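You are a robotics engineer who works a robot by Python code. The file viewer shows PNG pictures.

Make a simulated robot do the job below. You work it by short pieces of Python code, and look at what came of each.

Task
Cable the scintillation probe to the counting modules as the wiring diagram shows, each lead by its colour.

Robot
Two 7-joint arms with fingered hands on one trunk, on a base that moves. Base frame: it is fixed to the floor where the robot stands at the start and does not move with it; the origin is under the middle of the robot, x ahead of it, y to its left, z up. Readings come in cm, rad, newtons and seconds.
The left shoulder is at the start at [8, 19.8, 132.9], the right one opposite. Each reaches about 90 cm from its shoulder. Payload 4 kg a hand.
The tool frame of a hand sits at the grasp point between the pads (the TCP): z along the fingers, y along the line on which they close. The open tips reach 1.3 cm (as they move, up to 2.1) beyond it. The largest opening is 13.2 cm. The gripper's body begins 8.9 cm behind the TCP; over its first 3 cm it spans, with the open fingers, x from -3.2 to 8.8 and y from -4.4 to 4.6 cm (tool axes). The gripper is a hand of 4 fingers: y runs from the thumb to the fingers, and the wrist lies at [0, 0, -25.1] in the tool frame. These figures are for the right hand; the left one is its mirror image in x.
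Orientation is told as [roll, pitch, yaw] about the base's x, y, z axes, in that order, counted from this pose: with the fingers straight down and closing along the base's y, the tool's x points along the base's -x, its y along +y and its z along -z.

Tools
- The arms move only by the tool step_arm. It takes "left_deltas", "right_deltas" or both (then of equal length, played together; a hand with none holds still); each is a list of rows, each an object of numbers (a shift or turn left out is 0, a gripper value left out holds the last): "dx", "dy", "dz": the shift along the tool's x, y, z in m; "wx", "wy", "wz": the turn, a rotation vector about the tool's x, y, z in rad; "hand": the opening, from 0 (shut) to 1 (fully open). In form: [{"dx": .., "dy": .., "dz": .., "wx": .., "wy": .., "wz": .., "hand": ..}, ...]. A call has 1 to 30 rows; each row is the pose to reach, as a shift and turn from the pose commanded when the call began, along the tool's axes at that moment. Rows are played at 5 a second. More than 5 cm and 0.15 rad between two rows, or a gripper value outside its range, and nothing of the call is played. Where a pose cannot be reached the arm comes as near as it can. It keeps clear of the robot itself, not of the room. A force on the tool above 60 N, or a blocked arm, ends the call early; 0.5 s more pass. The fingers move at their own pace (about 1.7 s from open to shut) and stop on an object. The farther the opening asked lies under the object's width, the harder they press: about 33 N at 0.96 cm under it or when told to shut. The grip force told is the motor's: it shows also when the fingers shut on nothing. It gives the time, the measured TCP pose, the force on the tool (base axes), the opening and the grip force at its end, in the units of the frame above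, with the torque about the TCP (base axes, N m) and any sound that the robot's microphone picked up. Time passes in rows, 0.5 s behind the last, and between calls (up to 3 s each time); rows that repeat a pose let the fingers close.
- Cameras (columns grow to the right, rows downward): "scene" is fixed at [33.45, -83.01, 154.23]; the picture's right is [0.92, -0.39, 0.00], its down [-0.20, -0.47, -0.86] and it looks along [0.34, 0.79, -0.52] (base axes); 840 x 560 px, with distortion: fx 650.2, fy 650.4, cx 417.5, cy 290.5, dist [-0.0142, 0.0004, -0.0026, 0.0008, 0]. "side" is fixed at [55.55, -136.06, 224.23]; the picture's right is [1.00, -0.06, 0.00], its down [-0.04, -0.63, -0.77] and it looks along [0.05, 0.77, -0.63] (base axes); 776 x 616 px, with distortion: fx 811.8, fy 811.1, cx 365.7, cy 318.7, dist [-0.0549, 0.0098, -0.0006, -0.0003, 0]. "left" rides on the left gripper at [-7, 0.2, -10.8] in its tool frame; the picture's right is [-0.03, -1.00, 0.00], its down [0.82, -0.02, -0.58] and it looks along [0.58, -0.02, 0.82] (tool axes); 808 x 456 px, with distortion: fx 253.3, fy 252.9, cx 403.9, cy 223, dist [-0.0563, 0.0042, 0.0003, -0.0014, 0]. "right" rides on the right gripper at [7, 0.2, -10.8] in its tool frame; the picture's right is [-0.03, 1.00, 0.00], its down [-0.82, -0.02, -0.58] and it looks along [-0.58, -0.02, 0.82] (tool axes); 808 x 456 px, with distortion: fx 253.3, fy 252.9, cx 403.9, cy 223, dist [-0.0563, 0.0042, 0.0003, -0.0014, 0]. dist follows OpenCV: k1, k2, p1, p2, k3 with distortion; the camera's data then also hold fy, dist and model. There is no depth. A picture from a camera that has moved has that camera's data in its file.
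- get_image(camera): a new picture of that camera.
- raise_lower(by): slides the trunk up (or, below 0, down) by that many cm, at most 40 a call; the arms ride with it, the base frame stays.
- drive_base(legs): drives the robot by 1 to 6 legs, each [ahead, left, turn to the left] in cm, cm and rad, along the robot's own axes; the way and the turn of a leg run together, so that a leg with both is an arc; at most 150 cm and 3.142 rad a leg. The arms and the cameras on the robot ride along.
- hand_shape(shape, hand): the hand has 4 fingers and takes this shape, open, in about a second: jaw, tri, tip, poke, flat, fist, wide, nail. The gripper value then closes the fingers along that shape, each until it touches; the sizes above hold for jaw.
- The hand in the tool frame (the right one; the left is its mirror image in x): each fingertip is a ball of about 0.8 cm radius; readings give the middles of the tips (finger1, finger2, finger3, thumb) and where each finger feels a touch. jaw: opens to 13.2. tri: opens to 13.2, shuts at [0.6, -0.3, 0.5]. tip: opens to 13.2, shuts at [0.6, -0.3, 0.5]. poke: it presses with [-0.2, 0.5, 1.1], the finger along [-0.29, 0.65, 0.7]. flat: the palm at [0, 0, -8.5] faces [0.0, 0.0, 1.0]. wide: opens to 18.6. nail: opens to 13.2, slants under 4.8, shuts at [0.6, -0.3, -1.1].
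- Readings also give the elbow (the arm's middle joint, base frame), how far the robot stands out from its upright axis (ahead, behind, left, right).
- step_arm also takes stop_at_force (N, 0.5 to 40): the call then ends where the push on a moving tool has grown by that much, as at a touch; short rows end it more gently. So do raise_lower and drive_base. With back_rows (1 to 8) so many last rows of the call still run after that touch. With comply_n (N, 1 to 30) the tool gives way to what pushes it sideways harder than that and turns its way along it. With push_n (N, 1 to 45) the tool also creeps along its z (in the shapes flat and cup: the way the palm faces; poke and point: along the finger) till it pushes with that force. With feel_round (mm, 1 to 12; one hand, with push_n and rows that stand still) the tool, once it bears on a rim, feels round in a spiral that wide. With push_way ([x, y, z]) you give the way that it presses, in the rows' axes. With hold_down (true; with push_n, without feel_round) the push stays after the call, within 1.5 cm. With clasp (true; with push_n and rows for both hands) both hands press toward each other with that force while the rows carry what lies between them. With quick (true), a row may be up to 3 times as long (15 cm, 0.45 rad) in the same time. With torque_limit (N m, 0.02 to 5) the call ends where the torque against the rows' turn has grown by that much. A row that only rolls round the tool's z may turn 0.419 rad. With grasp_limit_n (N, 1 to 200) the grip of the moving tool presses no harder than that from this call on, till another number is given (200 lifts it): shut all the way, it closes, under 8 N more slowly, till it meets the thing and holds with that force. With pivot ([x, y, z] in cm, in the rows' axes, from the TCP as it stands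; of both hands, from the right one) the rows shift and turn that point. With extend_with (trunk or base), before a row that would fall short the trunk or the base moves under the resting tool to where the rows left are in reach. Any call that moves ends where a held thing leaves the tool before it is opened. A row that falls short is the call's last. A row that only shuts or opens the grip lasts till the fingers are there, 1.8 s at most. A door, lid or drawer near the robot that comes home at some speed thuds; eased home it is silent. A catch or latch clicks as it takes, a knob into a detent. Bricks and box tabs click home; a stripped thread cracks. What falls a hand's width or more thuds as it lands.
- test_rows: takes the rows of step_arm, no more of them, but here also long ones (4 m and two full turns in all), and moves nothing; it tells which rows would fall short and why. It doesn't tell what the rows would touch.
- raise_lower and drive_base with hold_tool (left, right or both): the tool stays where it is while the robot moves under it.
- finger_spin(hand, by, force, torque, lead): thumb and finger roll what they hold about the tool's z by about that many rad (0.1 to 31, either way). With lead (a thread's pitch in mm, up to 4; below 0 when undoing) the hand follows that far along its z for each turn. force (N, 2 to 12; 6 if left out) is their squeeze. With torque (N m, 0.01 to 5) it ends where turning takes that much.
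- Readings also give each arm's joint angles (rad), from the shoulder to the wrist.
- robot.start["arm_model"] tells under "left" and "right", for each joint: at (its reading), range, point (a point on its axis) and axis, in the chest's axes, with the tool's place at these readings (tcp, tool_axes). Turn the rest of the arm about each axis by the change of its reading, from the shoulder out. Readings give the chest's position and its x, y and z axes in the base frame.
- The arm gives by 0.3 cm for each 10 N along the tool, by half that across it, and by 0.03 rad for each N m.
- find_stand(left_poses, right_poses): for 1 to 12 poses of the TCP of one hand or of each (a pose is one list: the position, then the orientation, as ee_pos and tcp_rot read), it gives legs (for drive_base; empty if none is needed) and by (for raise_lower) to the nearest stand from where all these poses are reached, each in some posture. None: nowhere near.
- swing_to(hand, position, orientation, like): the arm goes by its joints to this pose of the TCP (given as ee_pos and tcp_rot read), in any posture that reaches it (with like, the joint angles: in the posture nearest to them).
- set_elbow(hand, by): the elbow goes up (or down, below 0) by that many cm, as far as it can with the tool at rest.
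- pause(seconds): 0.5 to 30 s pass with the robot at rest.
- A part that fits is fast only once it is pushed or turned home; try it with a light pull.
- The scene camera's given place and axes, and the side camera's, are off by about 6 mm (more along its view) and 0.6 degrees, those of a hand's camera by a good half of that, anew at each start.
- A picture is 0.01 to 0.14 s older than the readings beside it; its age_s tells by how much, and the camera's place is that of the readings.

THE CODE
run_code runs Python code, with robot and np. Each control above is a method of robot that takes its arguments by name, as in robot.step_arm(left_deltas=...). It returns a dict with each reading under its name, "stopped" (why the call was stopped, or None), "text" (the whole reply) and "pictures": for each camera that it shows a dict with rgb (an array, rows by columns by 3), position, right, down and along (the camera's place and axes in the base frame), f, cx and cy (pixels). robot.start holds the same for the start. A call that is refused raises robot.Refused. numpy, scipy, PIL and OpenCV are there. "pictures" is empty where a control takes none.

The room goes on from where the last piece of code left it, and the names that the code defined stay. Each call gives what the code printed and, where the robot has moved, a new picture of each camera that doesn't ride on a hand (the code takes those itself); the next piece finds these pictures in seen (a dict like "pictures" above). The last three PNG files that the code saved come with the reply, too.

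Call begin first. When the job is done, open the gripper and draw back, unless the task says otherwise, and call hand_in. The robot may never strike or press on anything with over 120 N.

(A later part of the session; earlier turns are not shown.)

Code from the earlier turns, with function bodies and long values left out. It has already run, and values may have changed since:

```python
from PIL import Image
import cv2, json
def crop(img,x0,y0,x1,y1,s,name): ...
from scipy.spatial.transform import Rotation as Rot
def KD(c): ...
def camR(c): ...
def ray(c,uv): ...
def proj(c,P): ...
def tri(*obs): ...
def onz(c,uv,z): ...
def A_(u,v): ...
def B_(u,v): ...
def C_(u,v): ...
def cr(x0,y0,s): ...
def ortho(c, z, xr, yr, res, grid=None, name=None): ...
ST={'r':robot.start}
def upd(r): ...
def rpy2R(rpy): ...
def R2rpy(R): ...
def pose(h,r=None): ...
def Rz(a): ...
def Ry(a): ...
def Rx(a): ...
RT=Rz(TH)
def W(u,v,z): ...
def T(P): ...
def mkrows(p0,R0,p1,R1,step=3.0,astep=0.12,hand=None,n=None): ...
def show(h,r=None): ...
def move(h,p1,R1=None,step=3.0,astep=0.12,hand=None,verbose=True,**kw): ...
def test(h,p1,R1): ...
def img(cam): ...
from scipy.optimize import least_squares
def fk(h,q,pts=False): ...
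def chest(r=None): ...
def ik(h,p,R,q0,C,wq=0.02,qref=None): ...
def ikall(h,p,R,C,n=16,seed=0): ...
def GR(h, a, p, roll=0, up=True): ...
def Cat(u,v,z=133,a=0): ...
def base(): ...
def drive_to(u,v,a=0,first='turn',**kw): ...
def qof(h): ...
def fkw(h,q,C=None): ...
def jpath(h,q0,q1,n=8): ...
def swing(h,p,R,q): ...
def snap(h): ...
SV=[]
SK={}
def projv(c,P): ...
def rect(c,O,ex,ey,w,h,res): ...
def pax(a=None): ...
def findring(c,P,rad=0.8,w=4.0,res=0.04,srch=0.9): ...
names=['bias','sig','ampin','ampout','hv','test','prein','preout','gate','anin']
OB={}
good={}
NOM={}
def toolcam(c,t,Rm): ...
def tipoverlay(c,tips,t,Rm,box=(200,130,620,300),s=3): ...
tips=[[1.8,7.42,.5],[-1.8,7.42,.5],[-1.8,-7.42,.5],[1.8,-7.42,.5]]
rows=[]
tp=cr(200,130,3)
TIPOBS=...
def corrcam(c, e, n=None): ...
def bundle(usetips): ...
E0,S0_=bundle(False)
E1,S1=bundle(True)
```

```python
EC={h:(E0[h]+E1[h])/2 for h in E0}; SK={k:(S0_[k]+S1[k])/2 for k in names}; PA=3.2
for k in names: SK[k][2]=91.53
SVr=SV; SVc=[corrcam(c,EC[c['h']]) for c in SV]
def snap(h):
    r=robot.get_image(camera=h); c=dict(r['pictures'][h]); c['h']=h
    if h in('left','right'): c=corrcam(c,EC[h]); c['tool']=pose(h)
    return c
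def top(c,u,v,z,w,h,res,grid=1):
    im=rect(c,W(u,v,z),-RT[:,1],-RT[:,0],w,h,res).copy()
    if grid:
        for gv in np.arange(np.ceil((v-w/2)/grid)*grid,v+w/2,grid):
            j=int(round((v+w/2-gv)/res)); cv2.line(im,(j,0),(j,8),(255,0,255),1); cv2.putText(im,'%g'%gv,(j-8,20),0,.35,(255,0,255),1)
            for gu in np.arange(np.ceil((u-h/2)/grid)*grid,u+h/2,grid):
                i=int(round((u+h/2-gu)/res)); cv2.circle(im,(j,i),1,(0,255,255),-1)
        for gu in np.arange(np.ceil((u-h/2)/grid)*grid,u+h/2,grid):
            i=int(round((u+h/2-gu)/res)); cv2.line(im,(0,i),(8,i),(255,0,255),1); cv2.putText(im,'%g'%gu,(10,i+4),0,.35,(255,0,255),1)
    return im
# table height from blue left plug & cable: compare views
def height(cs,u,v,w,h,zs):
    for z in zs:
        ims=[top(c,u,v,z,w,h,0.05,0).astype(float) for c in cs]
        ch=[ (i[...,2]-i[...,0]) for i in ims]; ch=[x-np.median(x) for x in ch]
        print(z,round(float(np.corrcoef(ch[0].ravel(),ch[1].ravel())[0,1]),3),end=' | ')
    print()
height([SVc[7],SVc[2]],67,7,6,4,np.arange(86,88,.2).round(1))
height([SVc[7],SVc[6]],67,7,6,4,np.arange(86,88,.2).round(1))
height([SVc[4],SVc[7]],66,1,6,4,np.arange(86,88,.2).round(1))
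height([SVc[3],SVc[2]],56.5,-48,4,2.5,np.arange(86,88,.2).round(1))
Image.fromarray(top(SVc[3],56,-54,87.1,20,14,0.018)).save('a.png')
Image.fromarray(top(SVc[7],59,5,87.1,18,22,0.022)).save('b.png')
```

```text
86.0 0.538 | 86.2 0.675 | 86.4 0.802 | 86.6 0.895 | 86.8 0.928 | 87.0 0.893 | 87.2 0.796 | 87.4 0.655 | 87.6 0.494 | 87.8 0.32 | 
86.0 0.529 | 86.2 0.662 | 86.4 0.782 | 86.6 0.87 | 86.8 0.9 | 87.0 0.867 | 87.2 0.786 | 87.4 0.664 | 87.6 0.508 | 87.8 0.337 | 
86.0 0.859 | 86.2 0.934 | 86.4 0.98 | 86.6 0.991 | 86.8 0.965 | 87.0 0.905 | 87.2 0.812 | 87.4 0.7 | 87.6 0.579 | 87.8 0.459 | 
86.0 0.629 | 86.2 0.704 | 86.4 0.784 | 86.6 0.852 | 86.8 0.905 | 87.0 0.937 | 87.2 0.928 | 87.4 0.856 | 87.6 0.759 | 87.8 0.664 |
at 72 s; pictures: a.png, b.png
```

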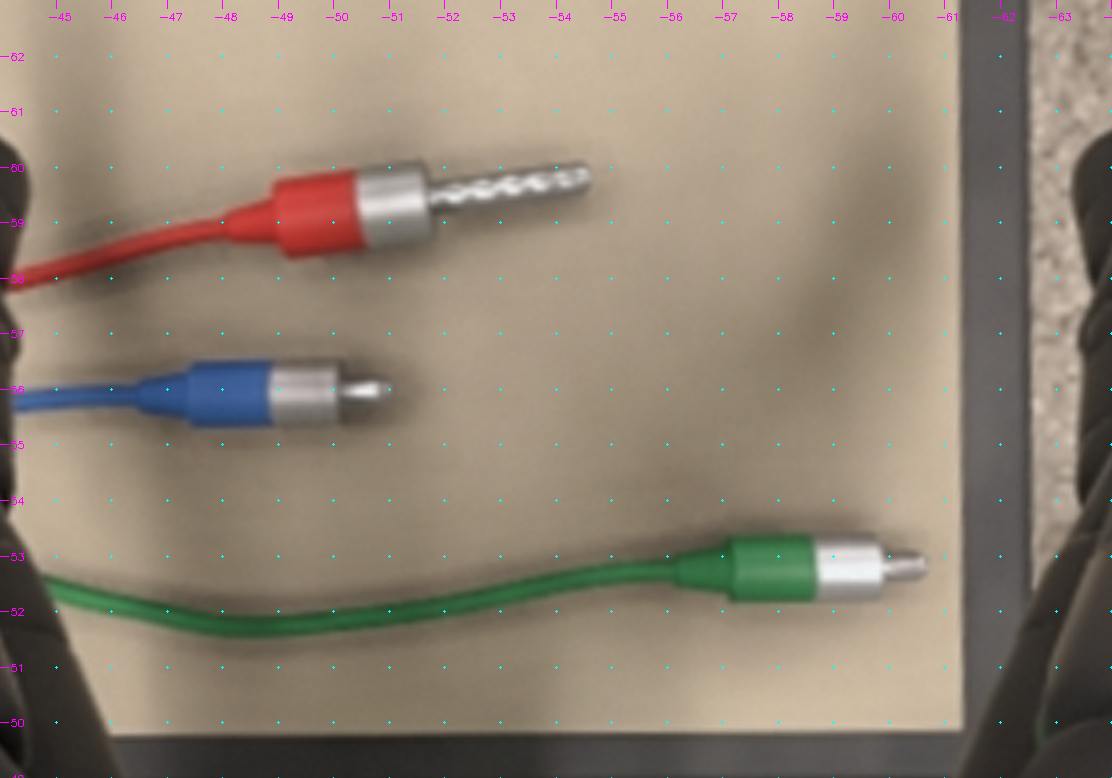

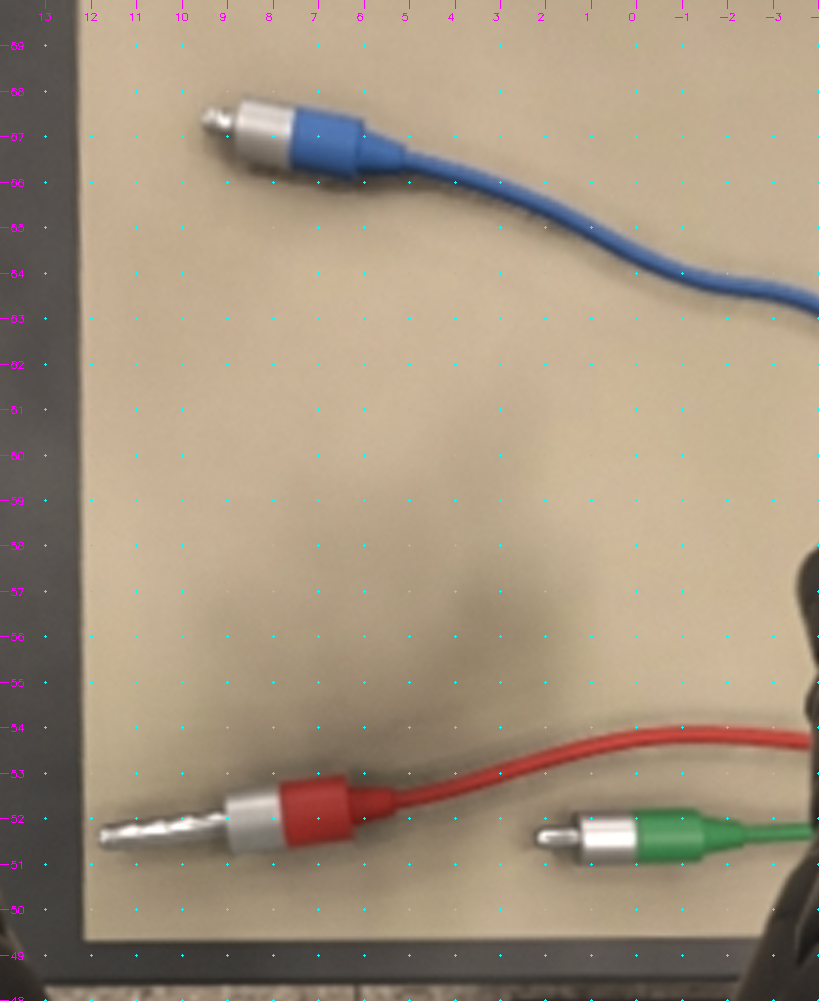

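```python
ZT=86.37
r=move('right',W(56,-42,104),GR('right',3,20),verbose=False); show('right')
r=upd(robot.step_arm(right_deltas=[{'hand':0.09}])); print(r['right_fingertips'])
r=move('left',W(52,-18,104),GR('left',-70,5),verbose=False); show('left')
cl=snap('left'); crr=snap('right')
p,R=pose('right')
im=rect(cl,p+R@np.array([0,0,-11]),R[:,2],-R[:,0],36,24,0.03).copy()
for z in range(-28,8,2):
    for x in range(-12,13,2):
        j=int((z+11+18)/0.03); i=int((12-x)/0.03); cv2.circle(im,(j,i),2,(0,255,255) if x else (255,0,0),-1)
    cv2.putText(im,str(z),(j-8,14),0,.4,(255,0,255),1)
Image.fromarray(im).save('a.png')
Image.fromarray(np.vstack([cl['rgb'],crr['rgb']])).save('b.png')
print(R.T@(cl['position']-p))
```

```text
right uvz [ 56.03 -41.92 104.28] rpy [0.013, 1.22, -2.696] F(uvz) [0.39 0.17 0.2 ] gap 13.19 grip 0.0 q [-0.068, -1.075, 1.389, 1.243, 0.077, -0.389, 1.686] elb [  1.87 -45.33 117.14] stopped None
[[1.76, 1.42, 0.64], [-1.86, 1.45, 0.49], [-1.9, -1.26, 0.48], [1.84, -1.37, 0.44]]
left uvz [ 51.95 -18.05 104.23] rpy [0.012, -1.484, -0.868] F(uvz) [ 0.18  0.47 -0.5 ] gap 13.19 grip 0.1 q [0.302, -0.274, 0.759, 1.07, 2.073, -1.852, 0.571] elb [ 14.42  -3.48 110.38] stopped None
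[  5.71 -34.38  -7.86]
at 79 s; pictures: scene, side, a.png, b.png
```

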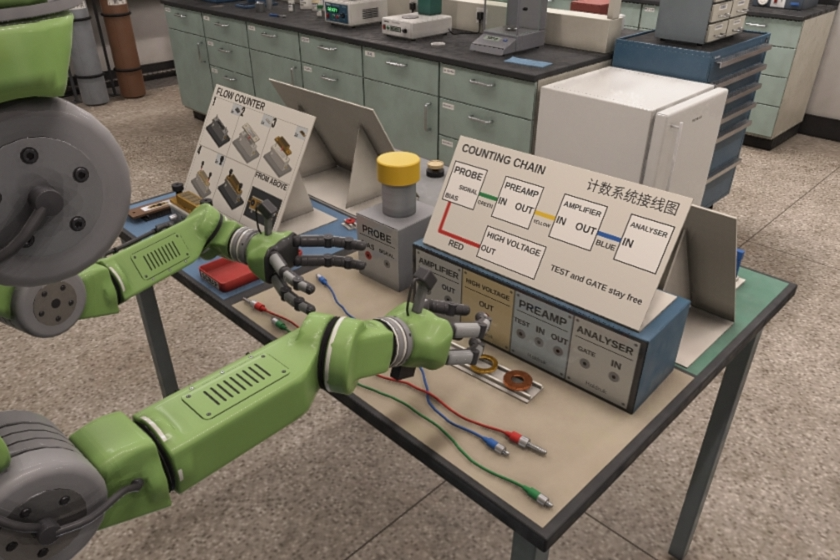

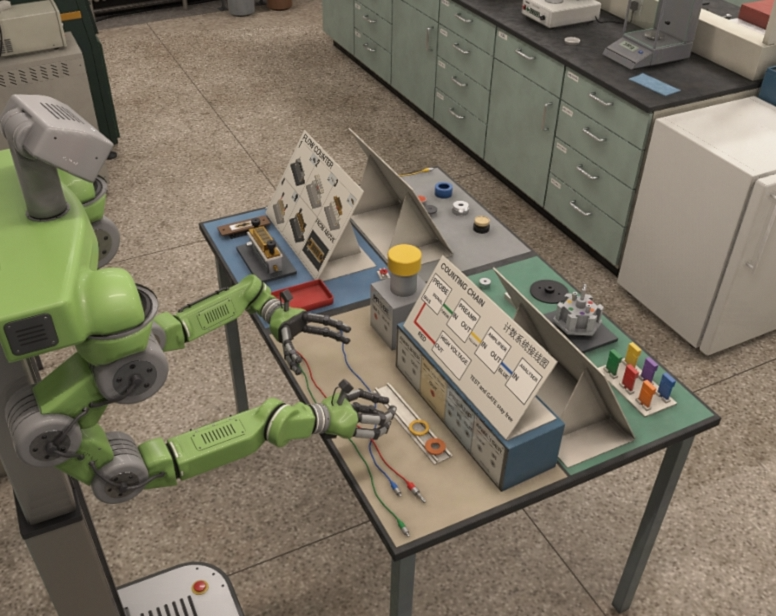

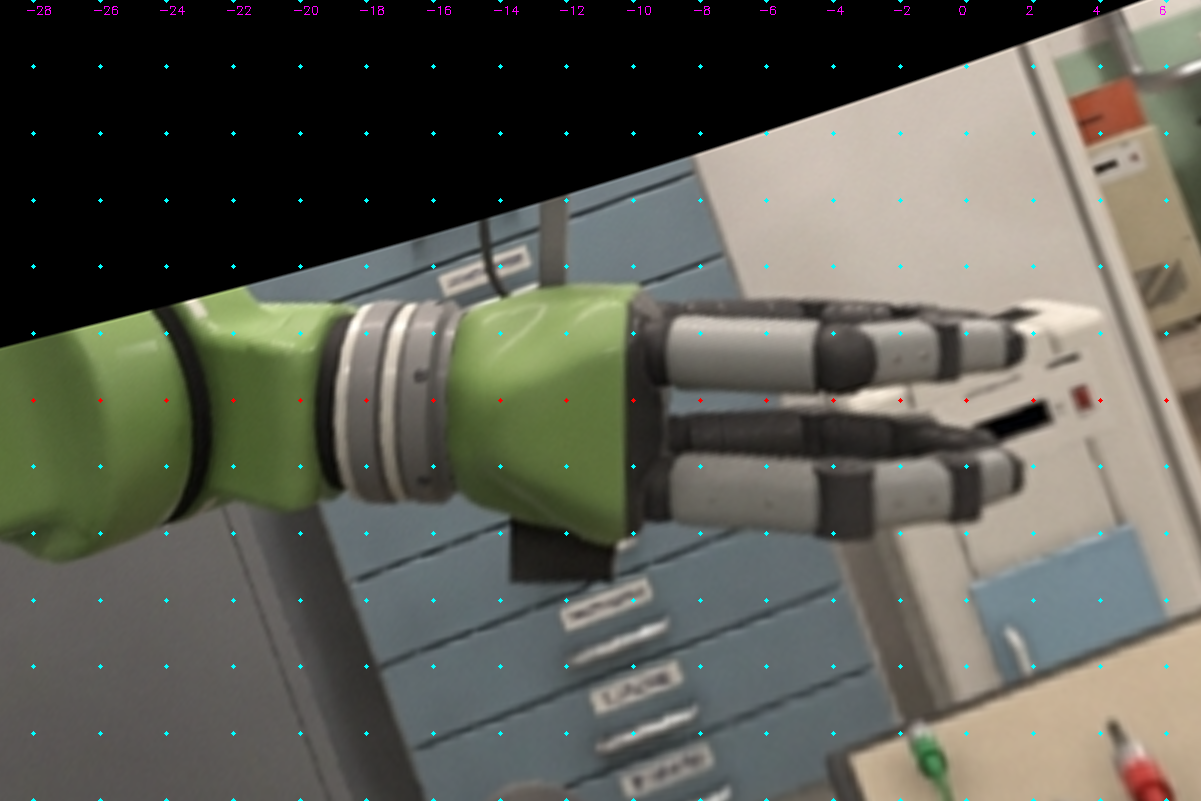

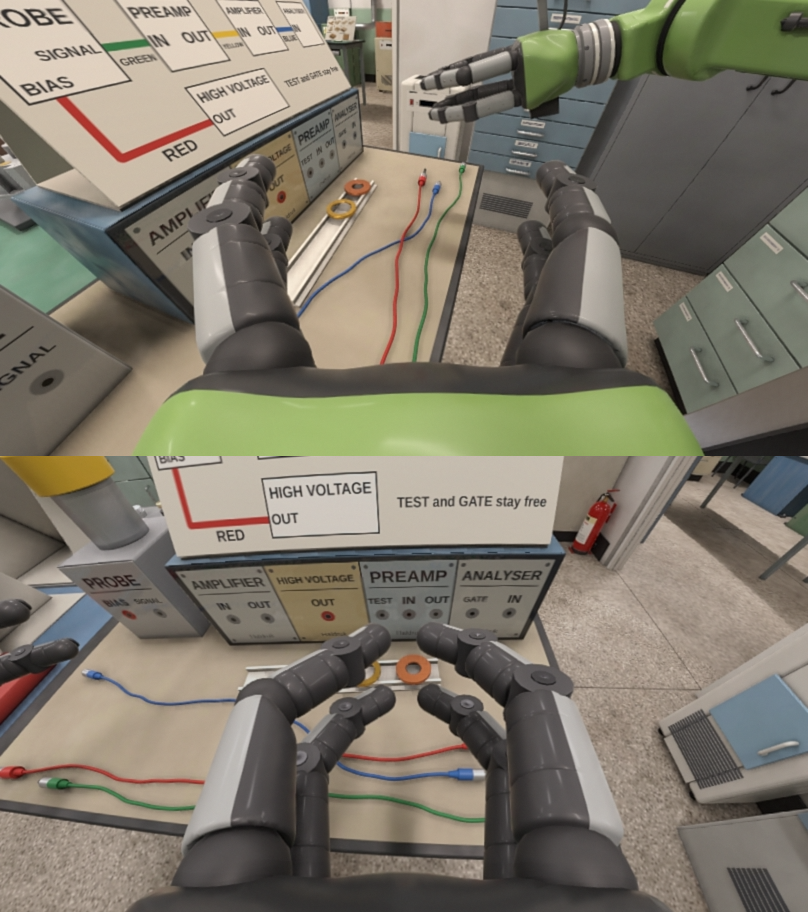

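```python
r=move('left',W(47,-8,116),GR('left',-50,15),verbose=False); show('left')
r=move('left',W(46,10,117),GR('left',-30,20),hand=0.3); 
r=move('right',W(52,-28,107),GR('right',45,20),hand=0.25)
r=drive_to(10,-5,0)
r=upd(robot.raise_lower(by=-6)); print(r['chest position']); show('left'); show('right')
PIN={'right':np.array([-1.8,0,0.5]),'left':np.array([1.8,0,0.5])}
def tcpfor(h,Ppinch,R): return Ppinch-R@PIN[h]
def pinch(h):
    p,R=pose(h); return p+R@PIN[h]
R=GR('right',79,20); print(test('right',tcpfor('right',W(66.8,6.6,87.2),R),R))
```

```text
left uvz [ 46.84  -7.98 115.8 ] rpy [0.019, -1.307, -0.516] F(uvz) [ 0.11 -0.26  0.6 ] gap 13.19 grip 0.1 q [0.609, -0.723, 1.126, 1.595, 1.927, -1.948, 1.066] elb [  7.14  -6.25 112.83] stopped None
left uvz [ 46.09  10.09 116.96] rpy [-0.014, -1.222, -0.139] F(uvz) [-0.22  1.37  0.2 ] gap 3.36 grip 0.1 q [1.007, -0.571, 1.211, 1.429, 1.963, -2.103, 1.208] elb [ 10.2   -2.19 114.32] stopped None
   err 0.13 cm 0.005 rad
right uvz [ 52.01 -28.22 107.02] rpy [0.004, 1.224, -1.981] F(uvz) [ 0.02 -0.22  0.1 ] gap 3.32 grip 0.1 q [-0.003, -0.873, 1.229, 1.375, 1.274, -1.079, 0.796] elb [  4.3  -44.81 114.61] stopped None
   err 0.22 cm 0.003 rad
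base [10.44 -4.74] -0.3297446982118717 None [55.9, 27.5, 52.9, 27.5]
[11.72, -0.67, 133.64]
left uvz [ 56.52  30.27 111.07] rpy [-0.011, -1.22, -0.141] F(uvz) [ 0.55  0.86 -0.3 ] gap 3.95 grip 0.0 q [1.004, -0.567, 1.208, 1.433, 1.96, -2.101, 1.208] elb [ 20.64  17.97 108.32] stopped None
right uvz [ 62.33  -7.88 101.07] rpy [0.004, 1.223, -1.984] F(uvz) [-0.96 -0.27  1.  ] gap 3.32 grip 0.2 q [-0.002, -0.871, 1.227, 1.377, 1.274, -1.08, 0.799] elb [ 14.8  -24.65 108.24] stopped None
every row is in reach
right fingertips at the last pose, as now bent (base frame): [[62.0, 32.2, 90.6], [62.2, 31.0, 87.2], [57.4, 30.1, 87.2], [57.2, 31.3, 90.6]]
at 89 s; pictures: scene, side
```

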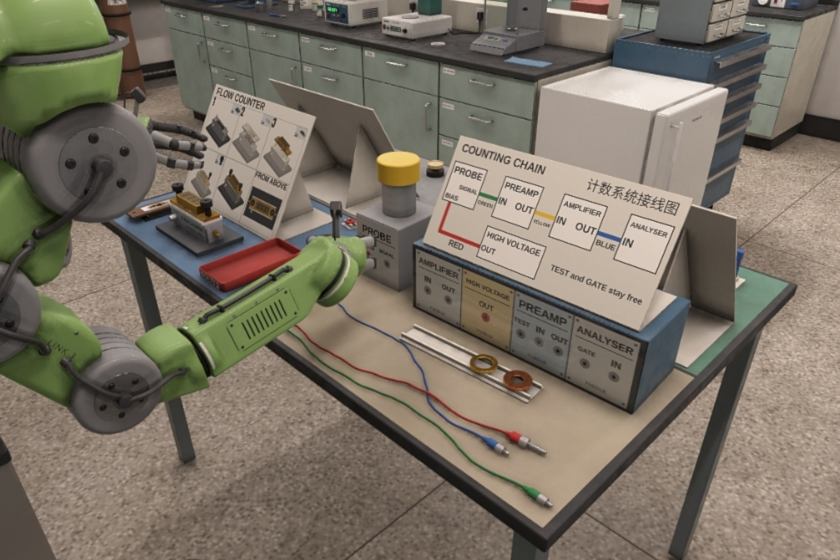

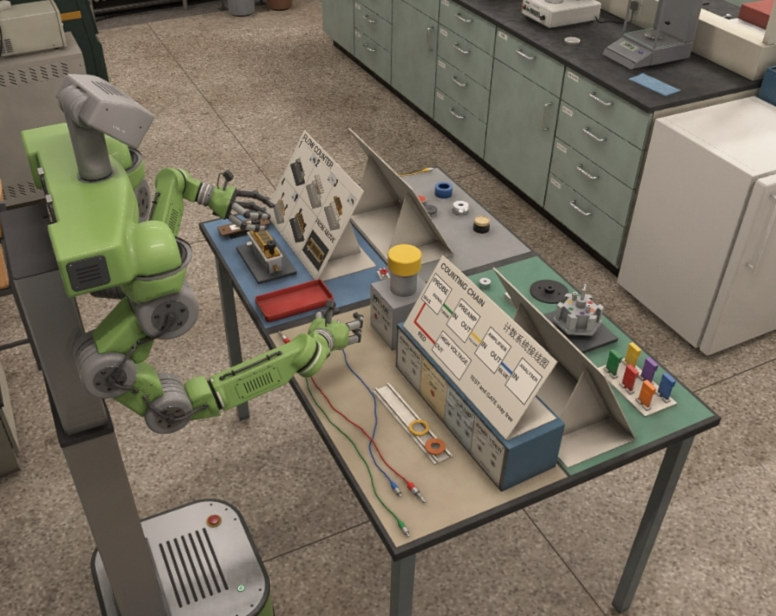

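```python
R=GR('right',79,20)
r=move('right',tcpfor('right',W(66.3,4,95),R),R,hand=0.22,verbose=False)
r=move('right',tcpfor('right',W(66.8,6.6,90.8),R),R,step=1.5,stop_at_force=6)
c=snap('right')
Image.fromarray(top(c,66.8,6.6,86.97,12,9,0.012)).save('a.png'); Image.fromarray(c['rgb']).save('b.png')
```

```text
right uvz [66.81  6.57 92.64] rpy [0.022, 1.221, -1.371] F(uvz) [-0.42 -0.8   0.2 ] gap 2.79 grip 0.1 q [-0.182, -0.012, 0.812, 0.675, 1.634, -1.403, 0.429] elb [ 32.57 -21.98 107.92] stopped None
   err 0.18 cm 0.008 rad
at 93 s; pictures: scene, side, a.png, b.png
```

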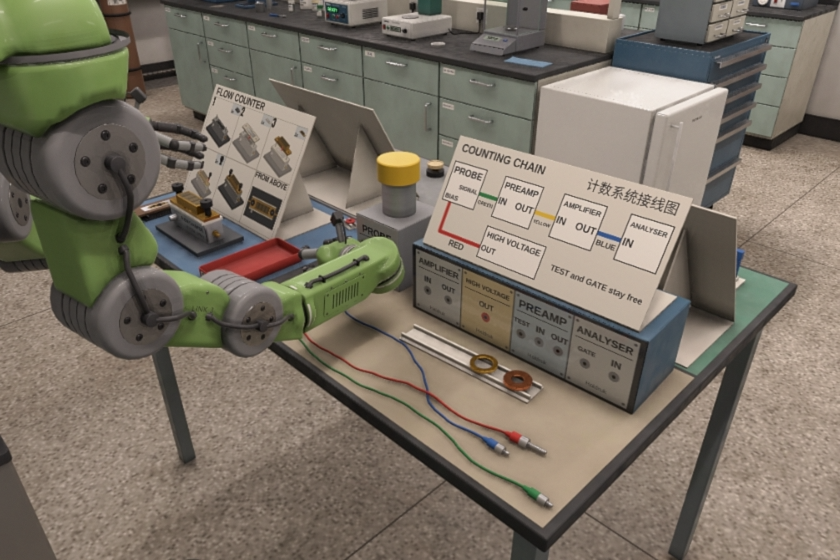

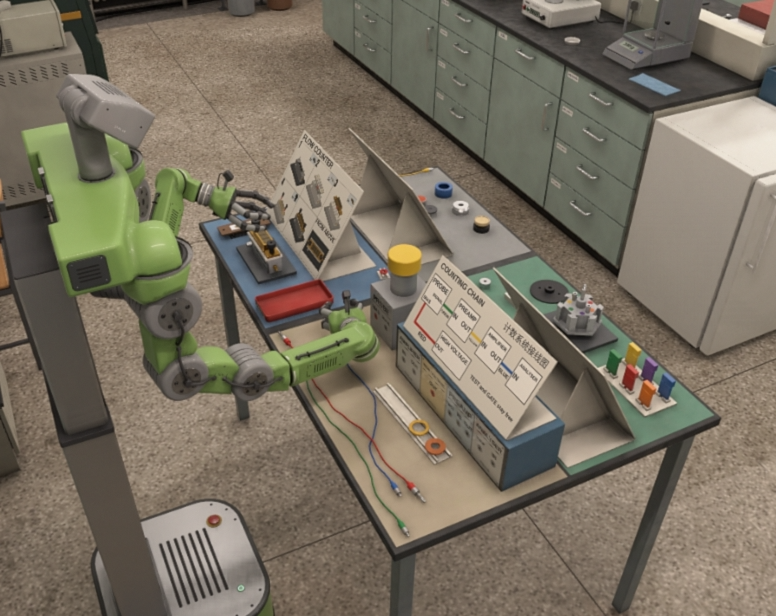

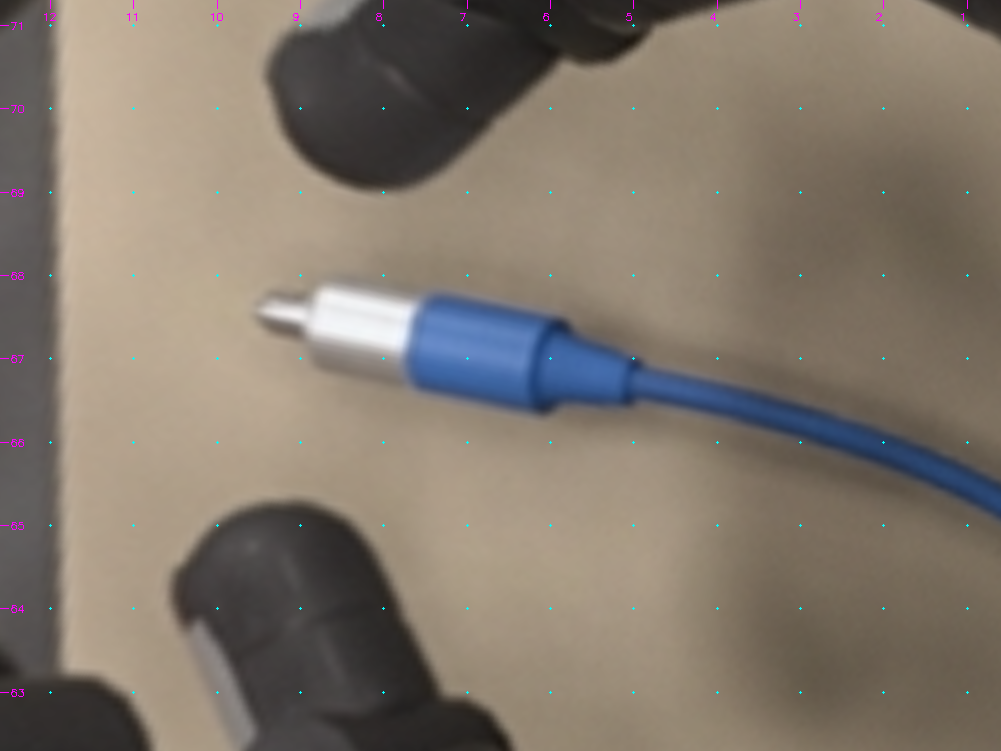

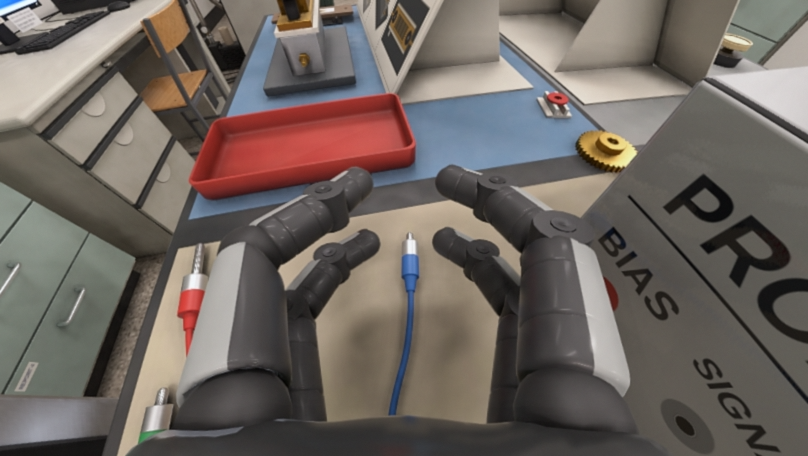

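```python
R=GR('right',79.5,20)
r=move('right',tcpfor('right',W(67.02,6.58,88.2),R),R,step=1.0,stop_at_force=4)
r=move('right',tcpfor('right',W(67.02,6.58,86.9),R),R,step=0.15,stop_at_force=2)
print(T(pinch('right'))); print(r['text'])
c=snap('right')
Image.fromarray(top(c,66.8,6.6,86.97,12,9,0.012)).save('a.png')
```

```text
right uvz [67.09  6.82 90.16] rpy [-0.004, 1.225, -1.384] F(uvz) [-0.33 -0.3  -0.6 ] gap 2.79 grip 0.1 q [-0.182, 0.066, 0.716, 0.613, 1.665, -1.386, 0.34] elb [ 33.81 -21.85 107.7 ] stopped None
   err 0.14 cm 0.004 rad
right uvz [67.13  6.76 88.83] rpy [-0.017, 1.219, -1.397] F(uvz) [ 0.19 -0.61  0.5 ] gap 2.79 grip 0.1 q [-0.18, 0.098, 0.674, 0.586, 1.667, -1.375, 0.307] elb [ 34.24 -21.93 107.67] stopped None
   err 0.11 cm 0.007 rad
[67.09  6.61 86.97]
time: 96.3
left_ee_pos: [41.53, 48.75, 110.94]
left_tcp_rot: [-0.012, -1.221, -0.141]
left_contact_force: [0.9, -0.7, -0.4]
left_wrist_torque: [0.01, 0.0, -0.02]
left_finger_gap: 3.95
left_grasp_force: 0.1
left_shape: jaw
left_fingertips: [[-1.84, 2.83, 0.54], [1.81, 2.78, 0.5], [1.79, -2.84, 0.51], [-1.71, -2.89, 0.5]]
left_joint angles: [1.005, -0.571, 1.208, 1.433, 1.962, -2.103, 1.208]
left_elbow: [12.48, 24.6, 108.1]
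right_ee_pos: [60.09, 30.68, 88.83]
right_tcp_rot: [-0.017, 1.219, -1.397]
right_contact_force: [0.4, -0.5, 0.5]
right_wrist_torque: [0.0, -0.02, -0.01]
right_finger_gap: 2.79
right_grasp_force: 0.1
right_shape: jaw
right_fingertips: [[1.79, 2.38, 0.48], [-1.84, 2.2, 0.55], [-1.81, -2.21, 0.48], [1.8, -2.34, 0.64]]
right_touch: [-, [-2.38, 2.15, 1.19], -, -]
right_joint angles: [-0.18, 0.098, 0.674, 0.586, 1.667, -1.375, 0.307]
right_elbow: [39.87, -7.99, 107.67]
right joints allow a turn about the tool's z of: [2.793, -3.316]
trunk travel left (down, up): [-74.6, 9.4]
robot x, y, heading: [11.45, -0.64, 0.366]
stands out: [62.2, 27.5, 52.7, 27.6]
chest position: [11.72, -0.66, 133.74]
chest axes: [[0.9321, 0.3622, -0.0016], [-0.3622, 0.9321, -0.0007], [0.0013, 0.0013, 1.0]]
stops so far: 1
at 96 s; pictures: scene, side, a.png
```

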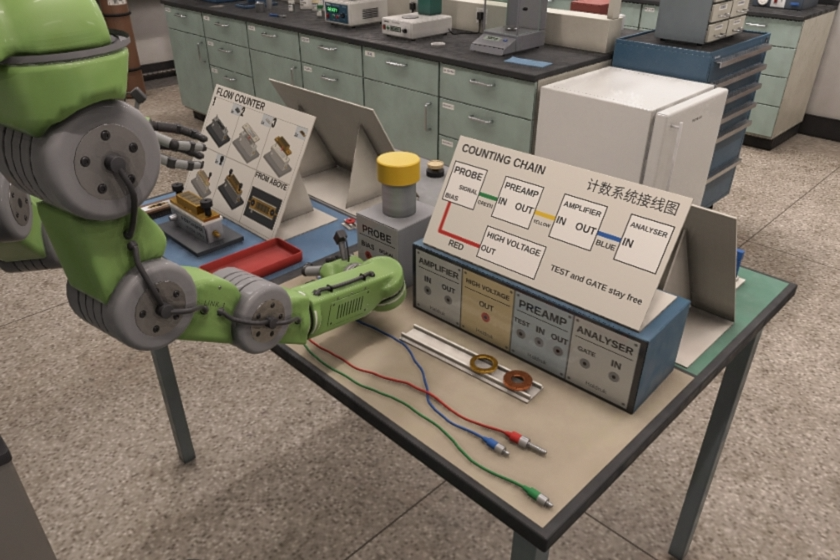

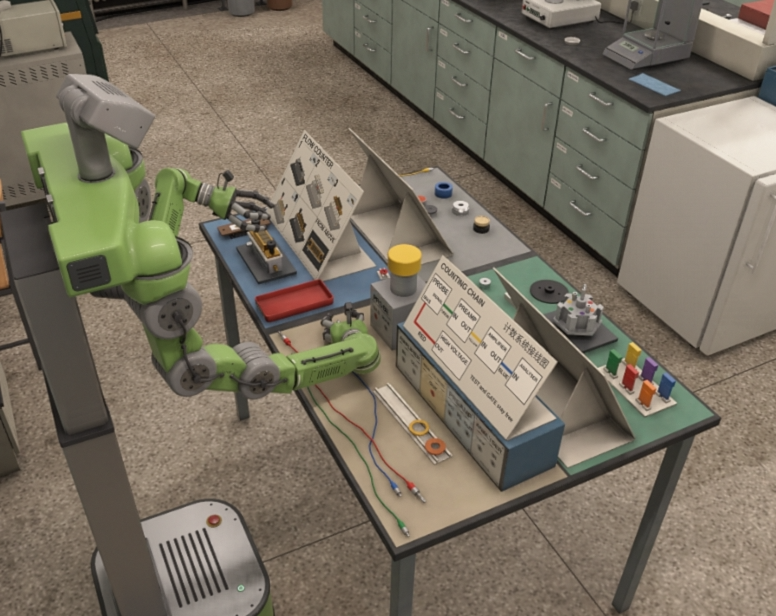

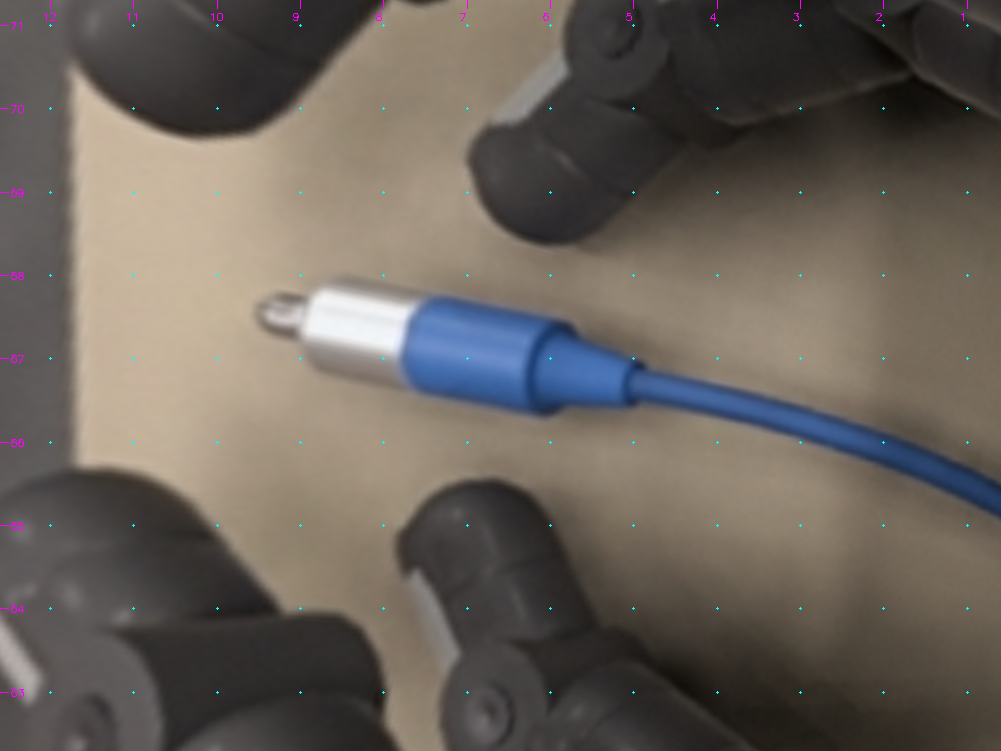

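```python
def rel(h,d,hand=None,n=None,step=1.0,**kw):
    # shift d (table axes, cm) from the commanded pose
    p,R=pose(h); rows=mkrows(p,R,p+RT@np.array(d,float),R,step=step,hand=hand,n=n)
    r=upd(robot.step_arm(**{h+'_deltas':rows},**kw)); return r
def brief(h):
    r=ST['r']; print(h,'pinch',T(pinch(h)),'F',T(r[h+'_contact_force']),'tq',T(r[h+'_wrist_torque']),'gap',r[h+'_finger_gap'],'grip',r[h+'_grasp_force'],'touch',r.get(h+'_touch'),'stop',r['stopped'])
    ex=[l for l in r['text'].split('\n') if l.split(':')[0] not in KNOWN and not l.startswith(('left_','right_'))]
    if ex: print('   >>',ex)
KNOWN={'time','trunk travel left (down, up)','robot x, y, heading','stands out','chest position','chest axes','stops so far',"right joints allow a turn about the tool's z of","left joints allow a turn about the tool's z of"}
rel('right',[0,0.08,0.05],n=1); brief('right')
r=upd(robot.step_arm(right_deltas=[{'hand':0.0}]*3,grasp_limit_n=20)); brief('right'); print(r['right_fingertips'])
c1=snap('right')
rel('right',[0,0,2.5],step=0.6); brief('right'); print(ST['r']['right_fingertips'])
c2=snap('right')
def zoom(c,box=(300,130,510,340),s=4):
    x0,y0,x1,y1=box; return cv2.resize(c['rgb'][y0:y1,x0:x1],None,fx=s,fy=s,interpolation=cv2.INTER_CUBIC)
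Image.fromarray(np.hstack([zoom(c1),zoom(c2)])).save('a.png')
```

```text
right pinch [67.08  6.63 86.97] F [-0.63 -0.51  2.2 ] tq [-0.01 -0.04 -0.03] gap 2.79 grip 0.1 touch [None, [-2.42, 2.2, 1.37], None, None] stop None
right pinch [67.07  6.5  86.69] F [1.89 0.44 3.2 ] tq [ 0.02 -0.05  0.  ] gap 0.0 grip 20.3 touch [None, [-1.87, 0.91, 0.64], [-1.88, -0.37, 0.53], None] stop None
[[1.8, 0.65, 0.47], [-1.84, 1.28, 0.57], [-1.84, -0.81, 0.45], [1.79, -0.27, 0.55]]
right pinch [67.1  6.6 89.3] F [ 0.28 -0.11 -0.8 ] tq [-0.    0.02  0.  ] gap 0.0 grip 20.3 touch [None, [-1.83, 0.77, 0.37], [-1.82, -0.37, 0.55], None] stop None
[[1.8, 0.65, 0.47], [-1.84, 1.28, 0.57], [-1.8, -0.94, 0.5], [1.79, -0.27, 0.55]]
at 100 s; pictures: scene, side, a.png
```

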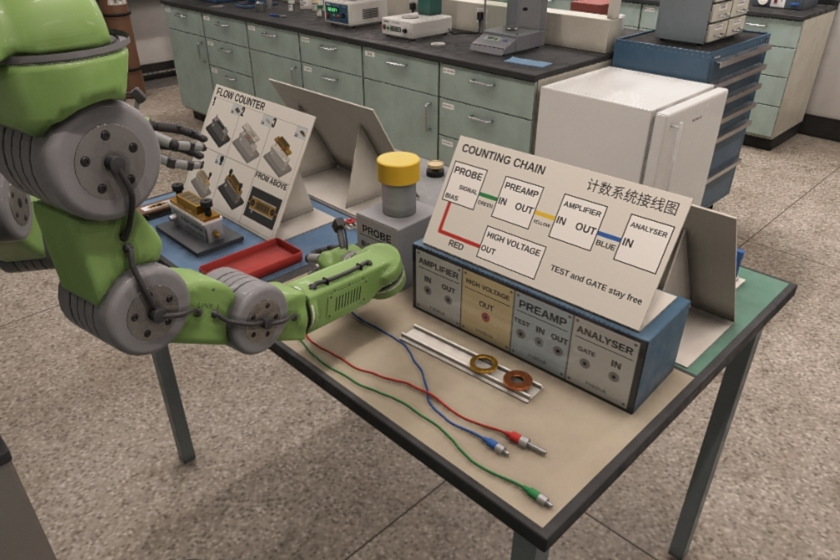

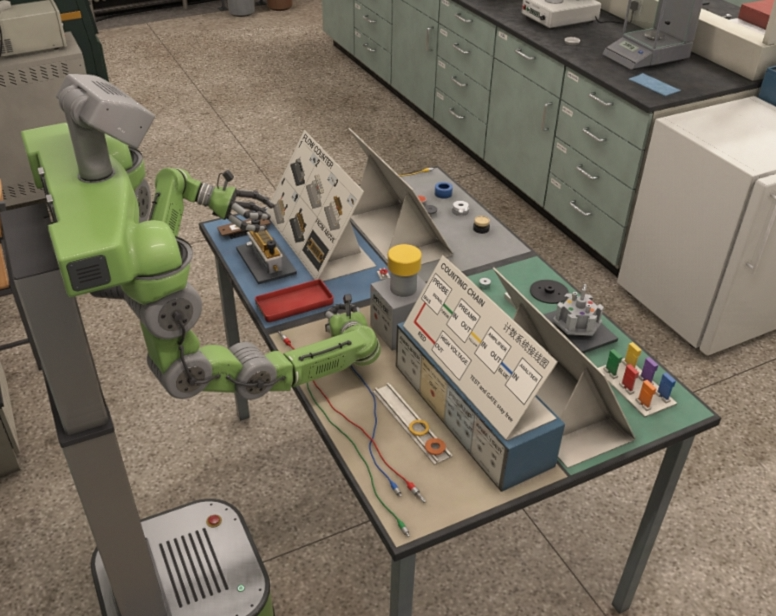

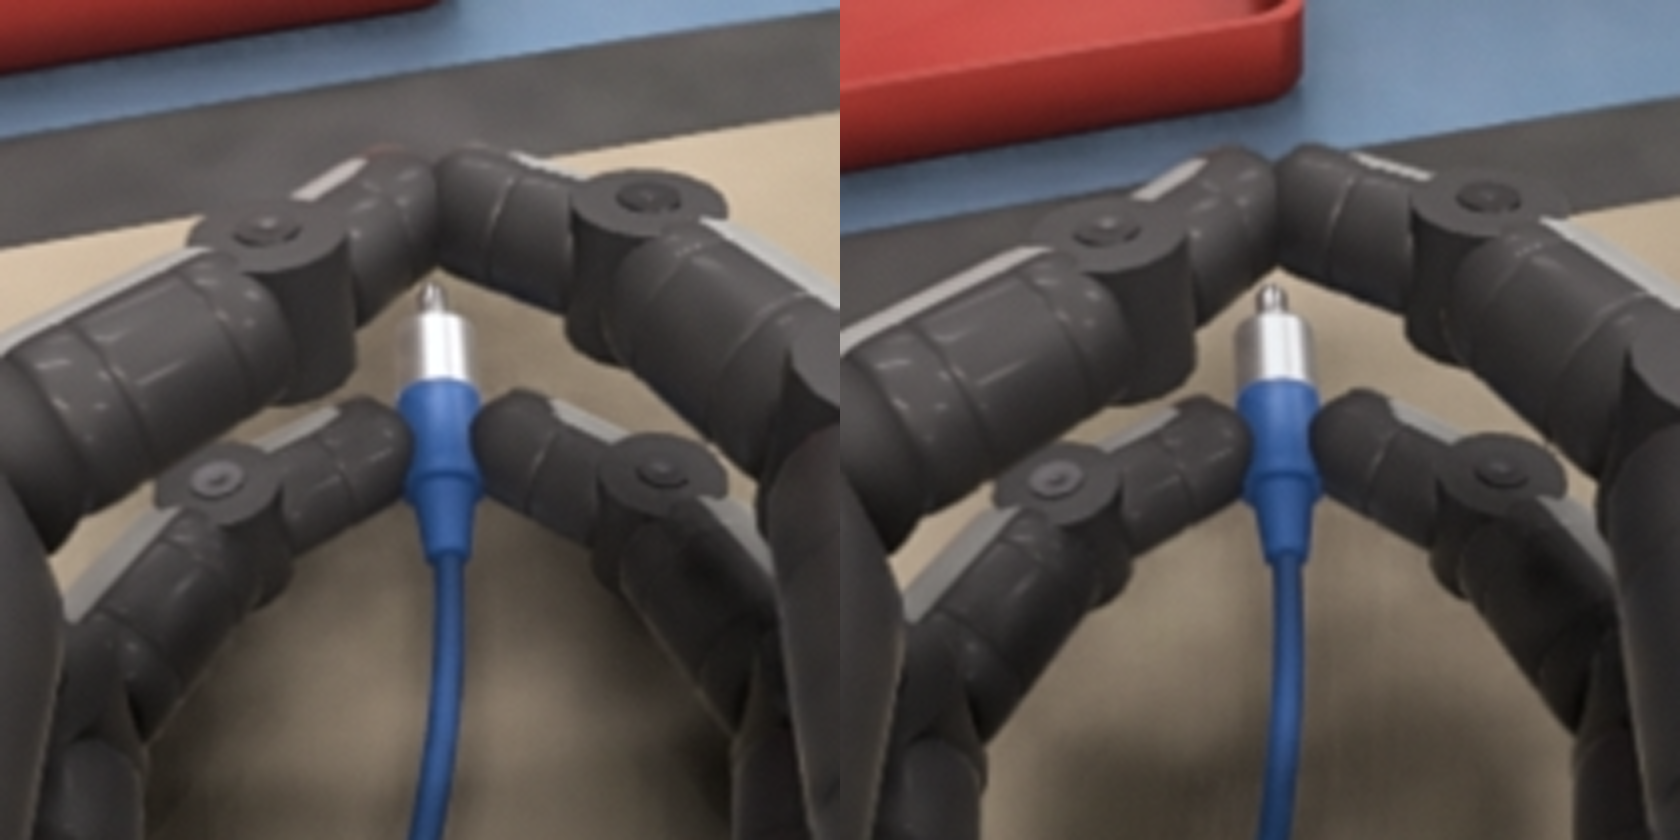

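```python
def mp(h,P,R,**kw):
    kw.setdefault('verbose',False)
    r=move(h,tcpfor(h,W(*P),R),R,**kw); brief(h); print('    q',r[h+'_joint angles']); return r
NIN=pax()[0]
mp('right',(66,4,97),GR('right',75,20),step=2)
mp('right',(63,-10,99),GR('right',40,20),step=2,astep=0.08)
Pp=T(SK['ampout']-NIN*7)
mp('right',Pp+[0,0,1.5],GR('right',PA,20),step=2,astep=0.08)
c2=snap('right'); Image.fromarray(np.hstack([zoom(c2),np.vstack([c2['rgb'],np.zeros((384,808,3),'u1')])])).save('a.png')
```

```text
right pinch [65.93  3.87 97.05] F [-0.06  0.13  0.4 ] tq [ 0.05 -0.04  0.01] gap 0.0 grip 20.2 touch [None, [-1.87, 0.83, 0.53], [-1.94, -0.38, 0.44], None] stop None
    q [-0.143, -0.223, 1.03, 0.857, 1.58, -1.454, 0.651]
right pinch [ 62.87 -10.    99.04] F [-0.08  0.89 -0.5 ] tq [-0.03 -0.01  0.  ] gap 0.0 grip 19.8 touch [None, [-1.93, 0.82, 0.59], [-1.84, -0.42, 0.52], None] stop None
    q [0.019, -0.892, 1.211, 1.403, 1.222, -1.009, 0.815]
right pinch [ 67.38 -22.15  92.74] F [-0.43  0.27 -0.5 ] tq [0.01 0.04 0.  ] gap 0.0 grip 19.5 touch None stop None
   >> ['heard: thud']
    q [-0.044, -0.953, 1.281, 1.171, 0.127, -0.316, 1.6]
at 106 s; pictures: scene, side, a.png
```

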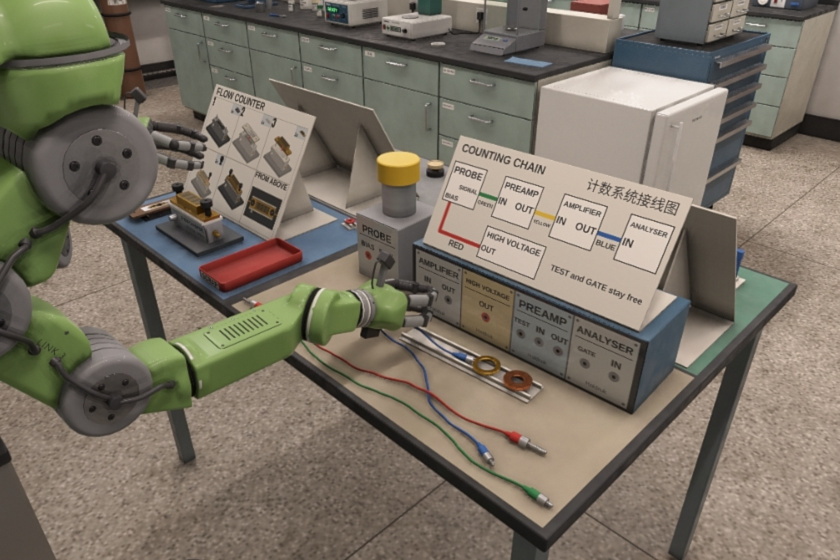

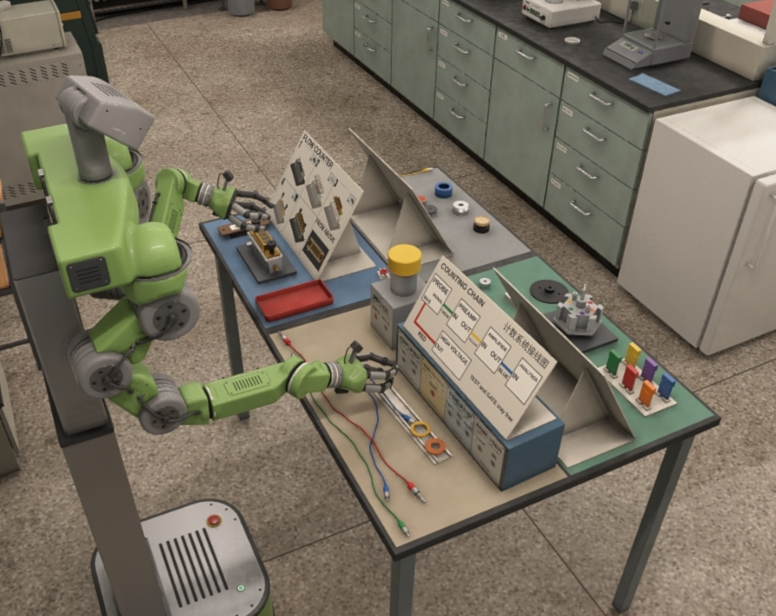

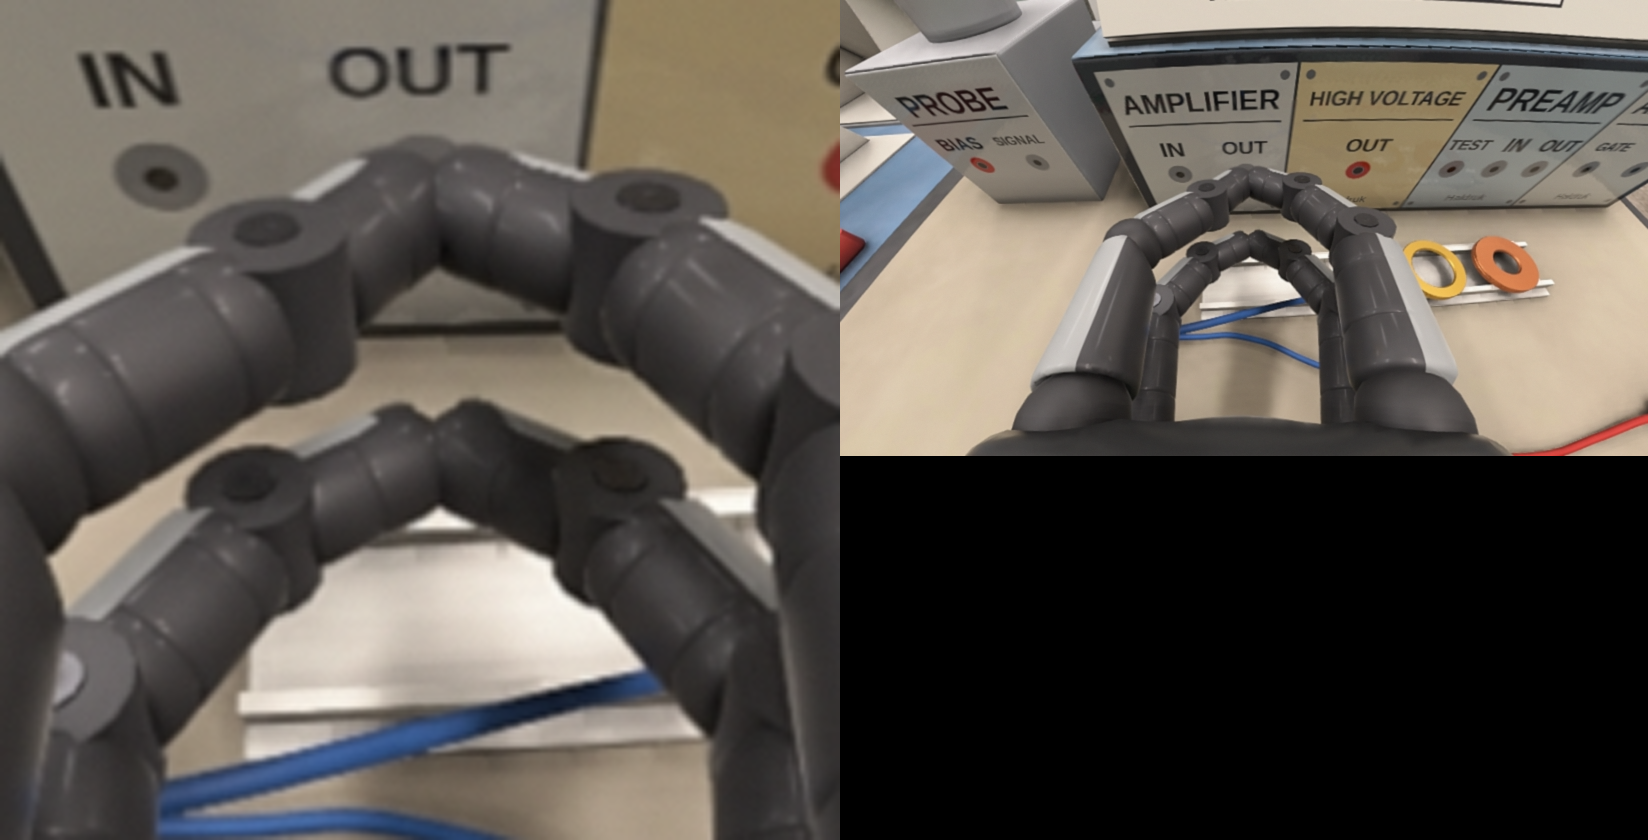

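```python
mp('right',(60,-26,98),GR('right',0,35),hand=0.8)
c=snap('right')
Image.fromarray(top(c,60,-32,86.9,56,30,0.04,2)).save('a.png'); Image.fromarray(c['rgb']).save('b.png')
```

```text
right pinch [ 60.02 -26.02  98.22] F [-0.41  0.59  0.1 ] tq [ 0.03 -0.02  0.01] gap 10.4 grip 0.0 touch None stop None
    q [0.063, -1.161, 1.335, 1.653, 0.34, -1.012, 1.758]
at 108 s; pictures: scene, side, a.png, b.png
```

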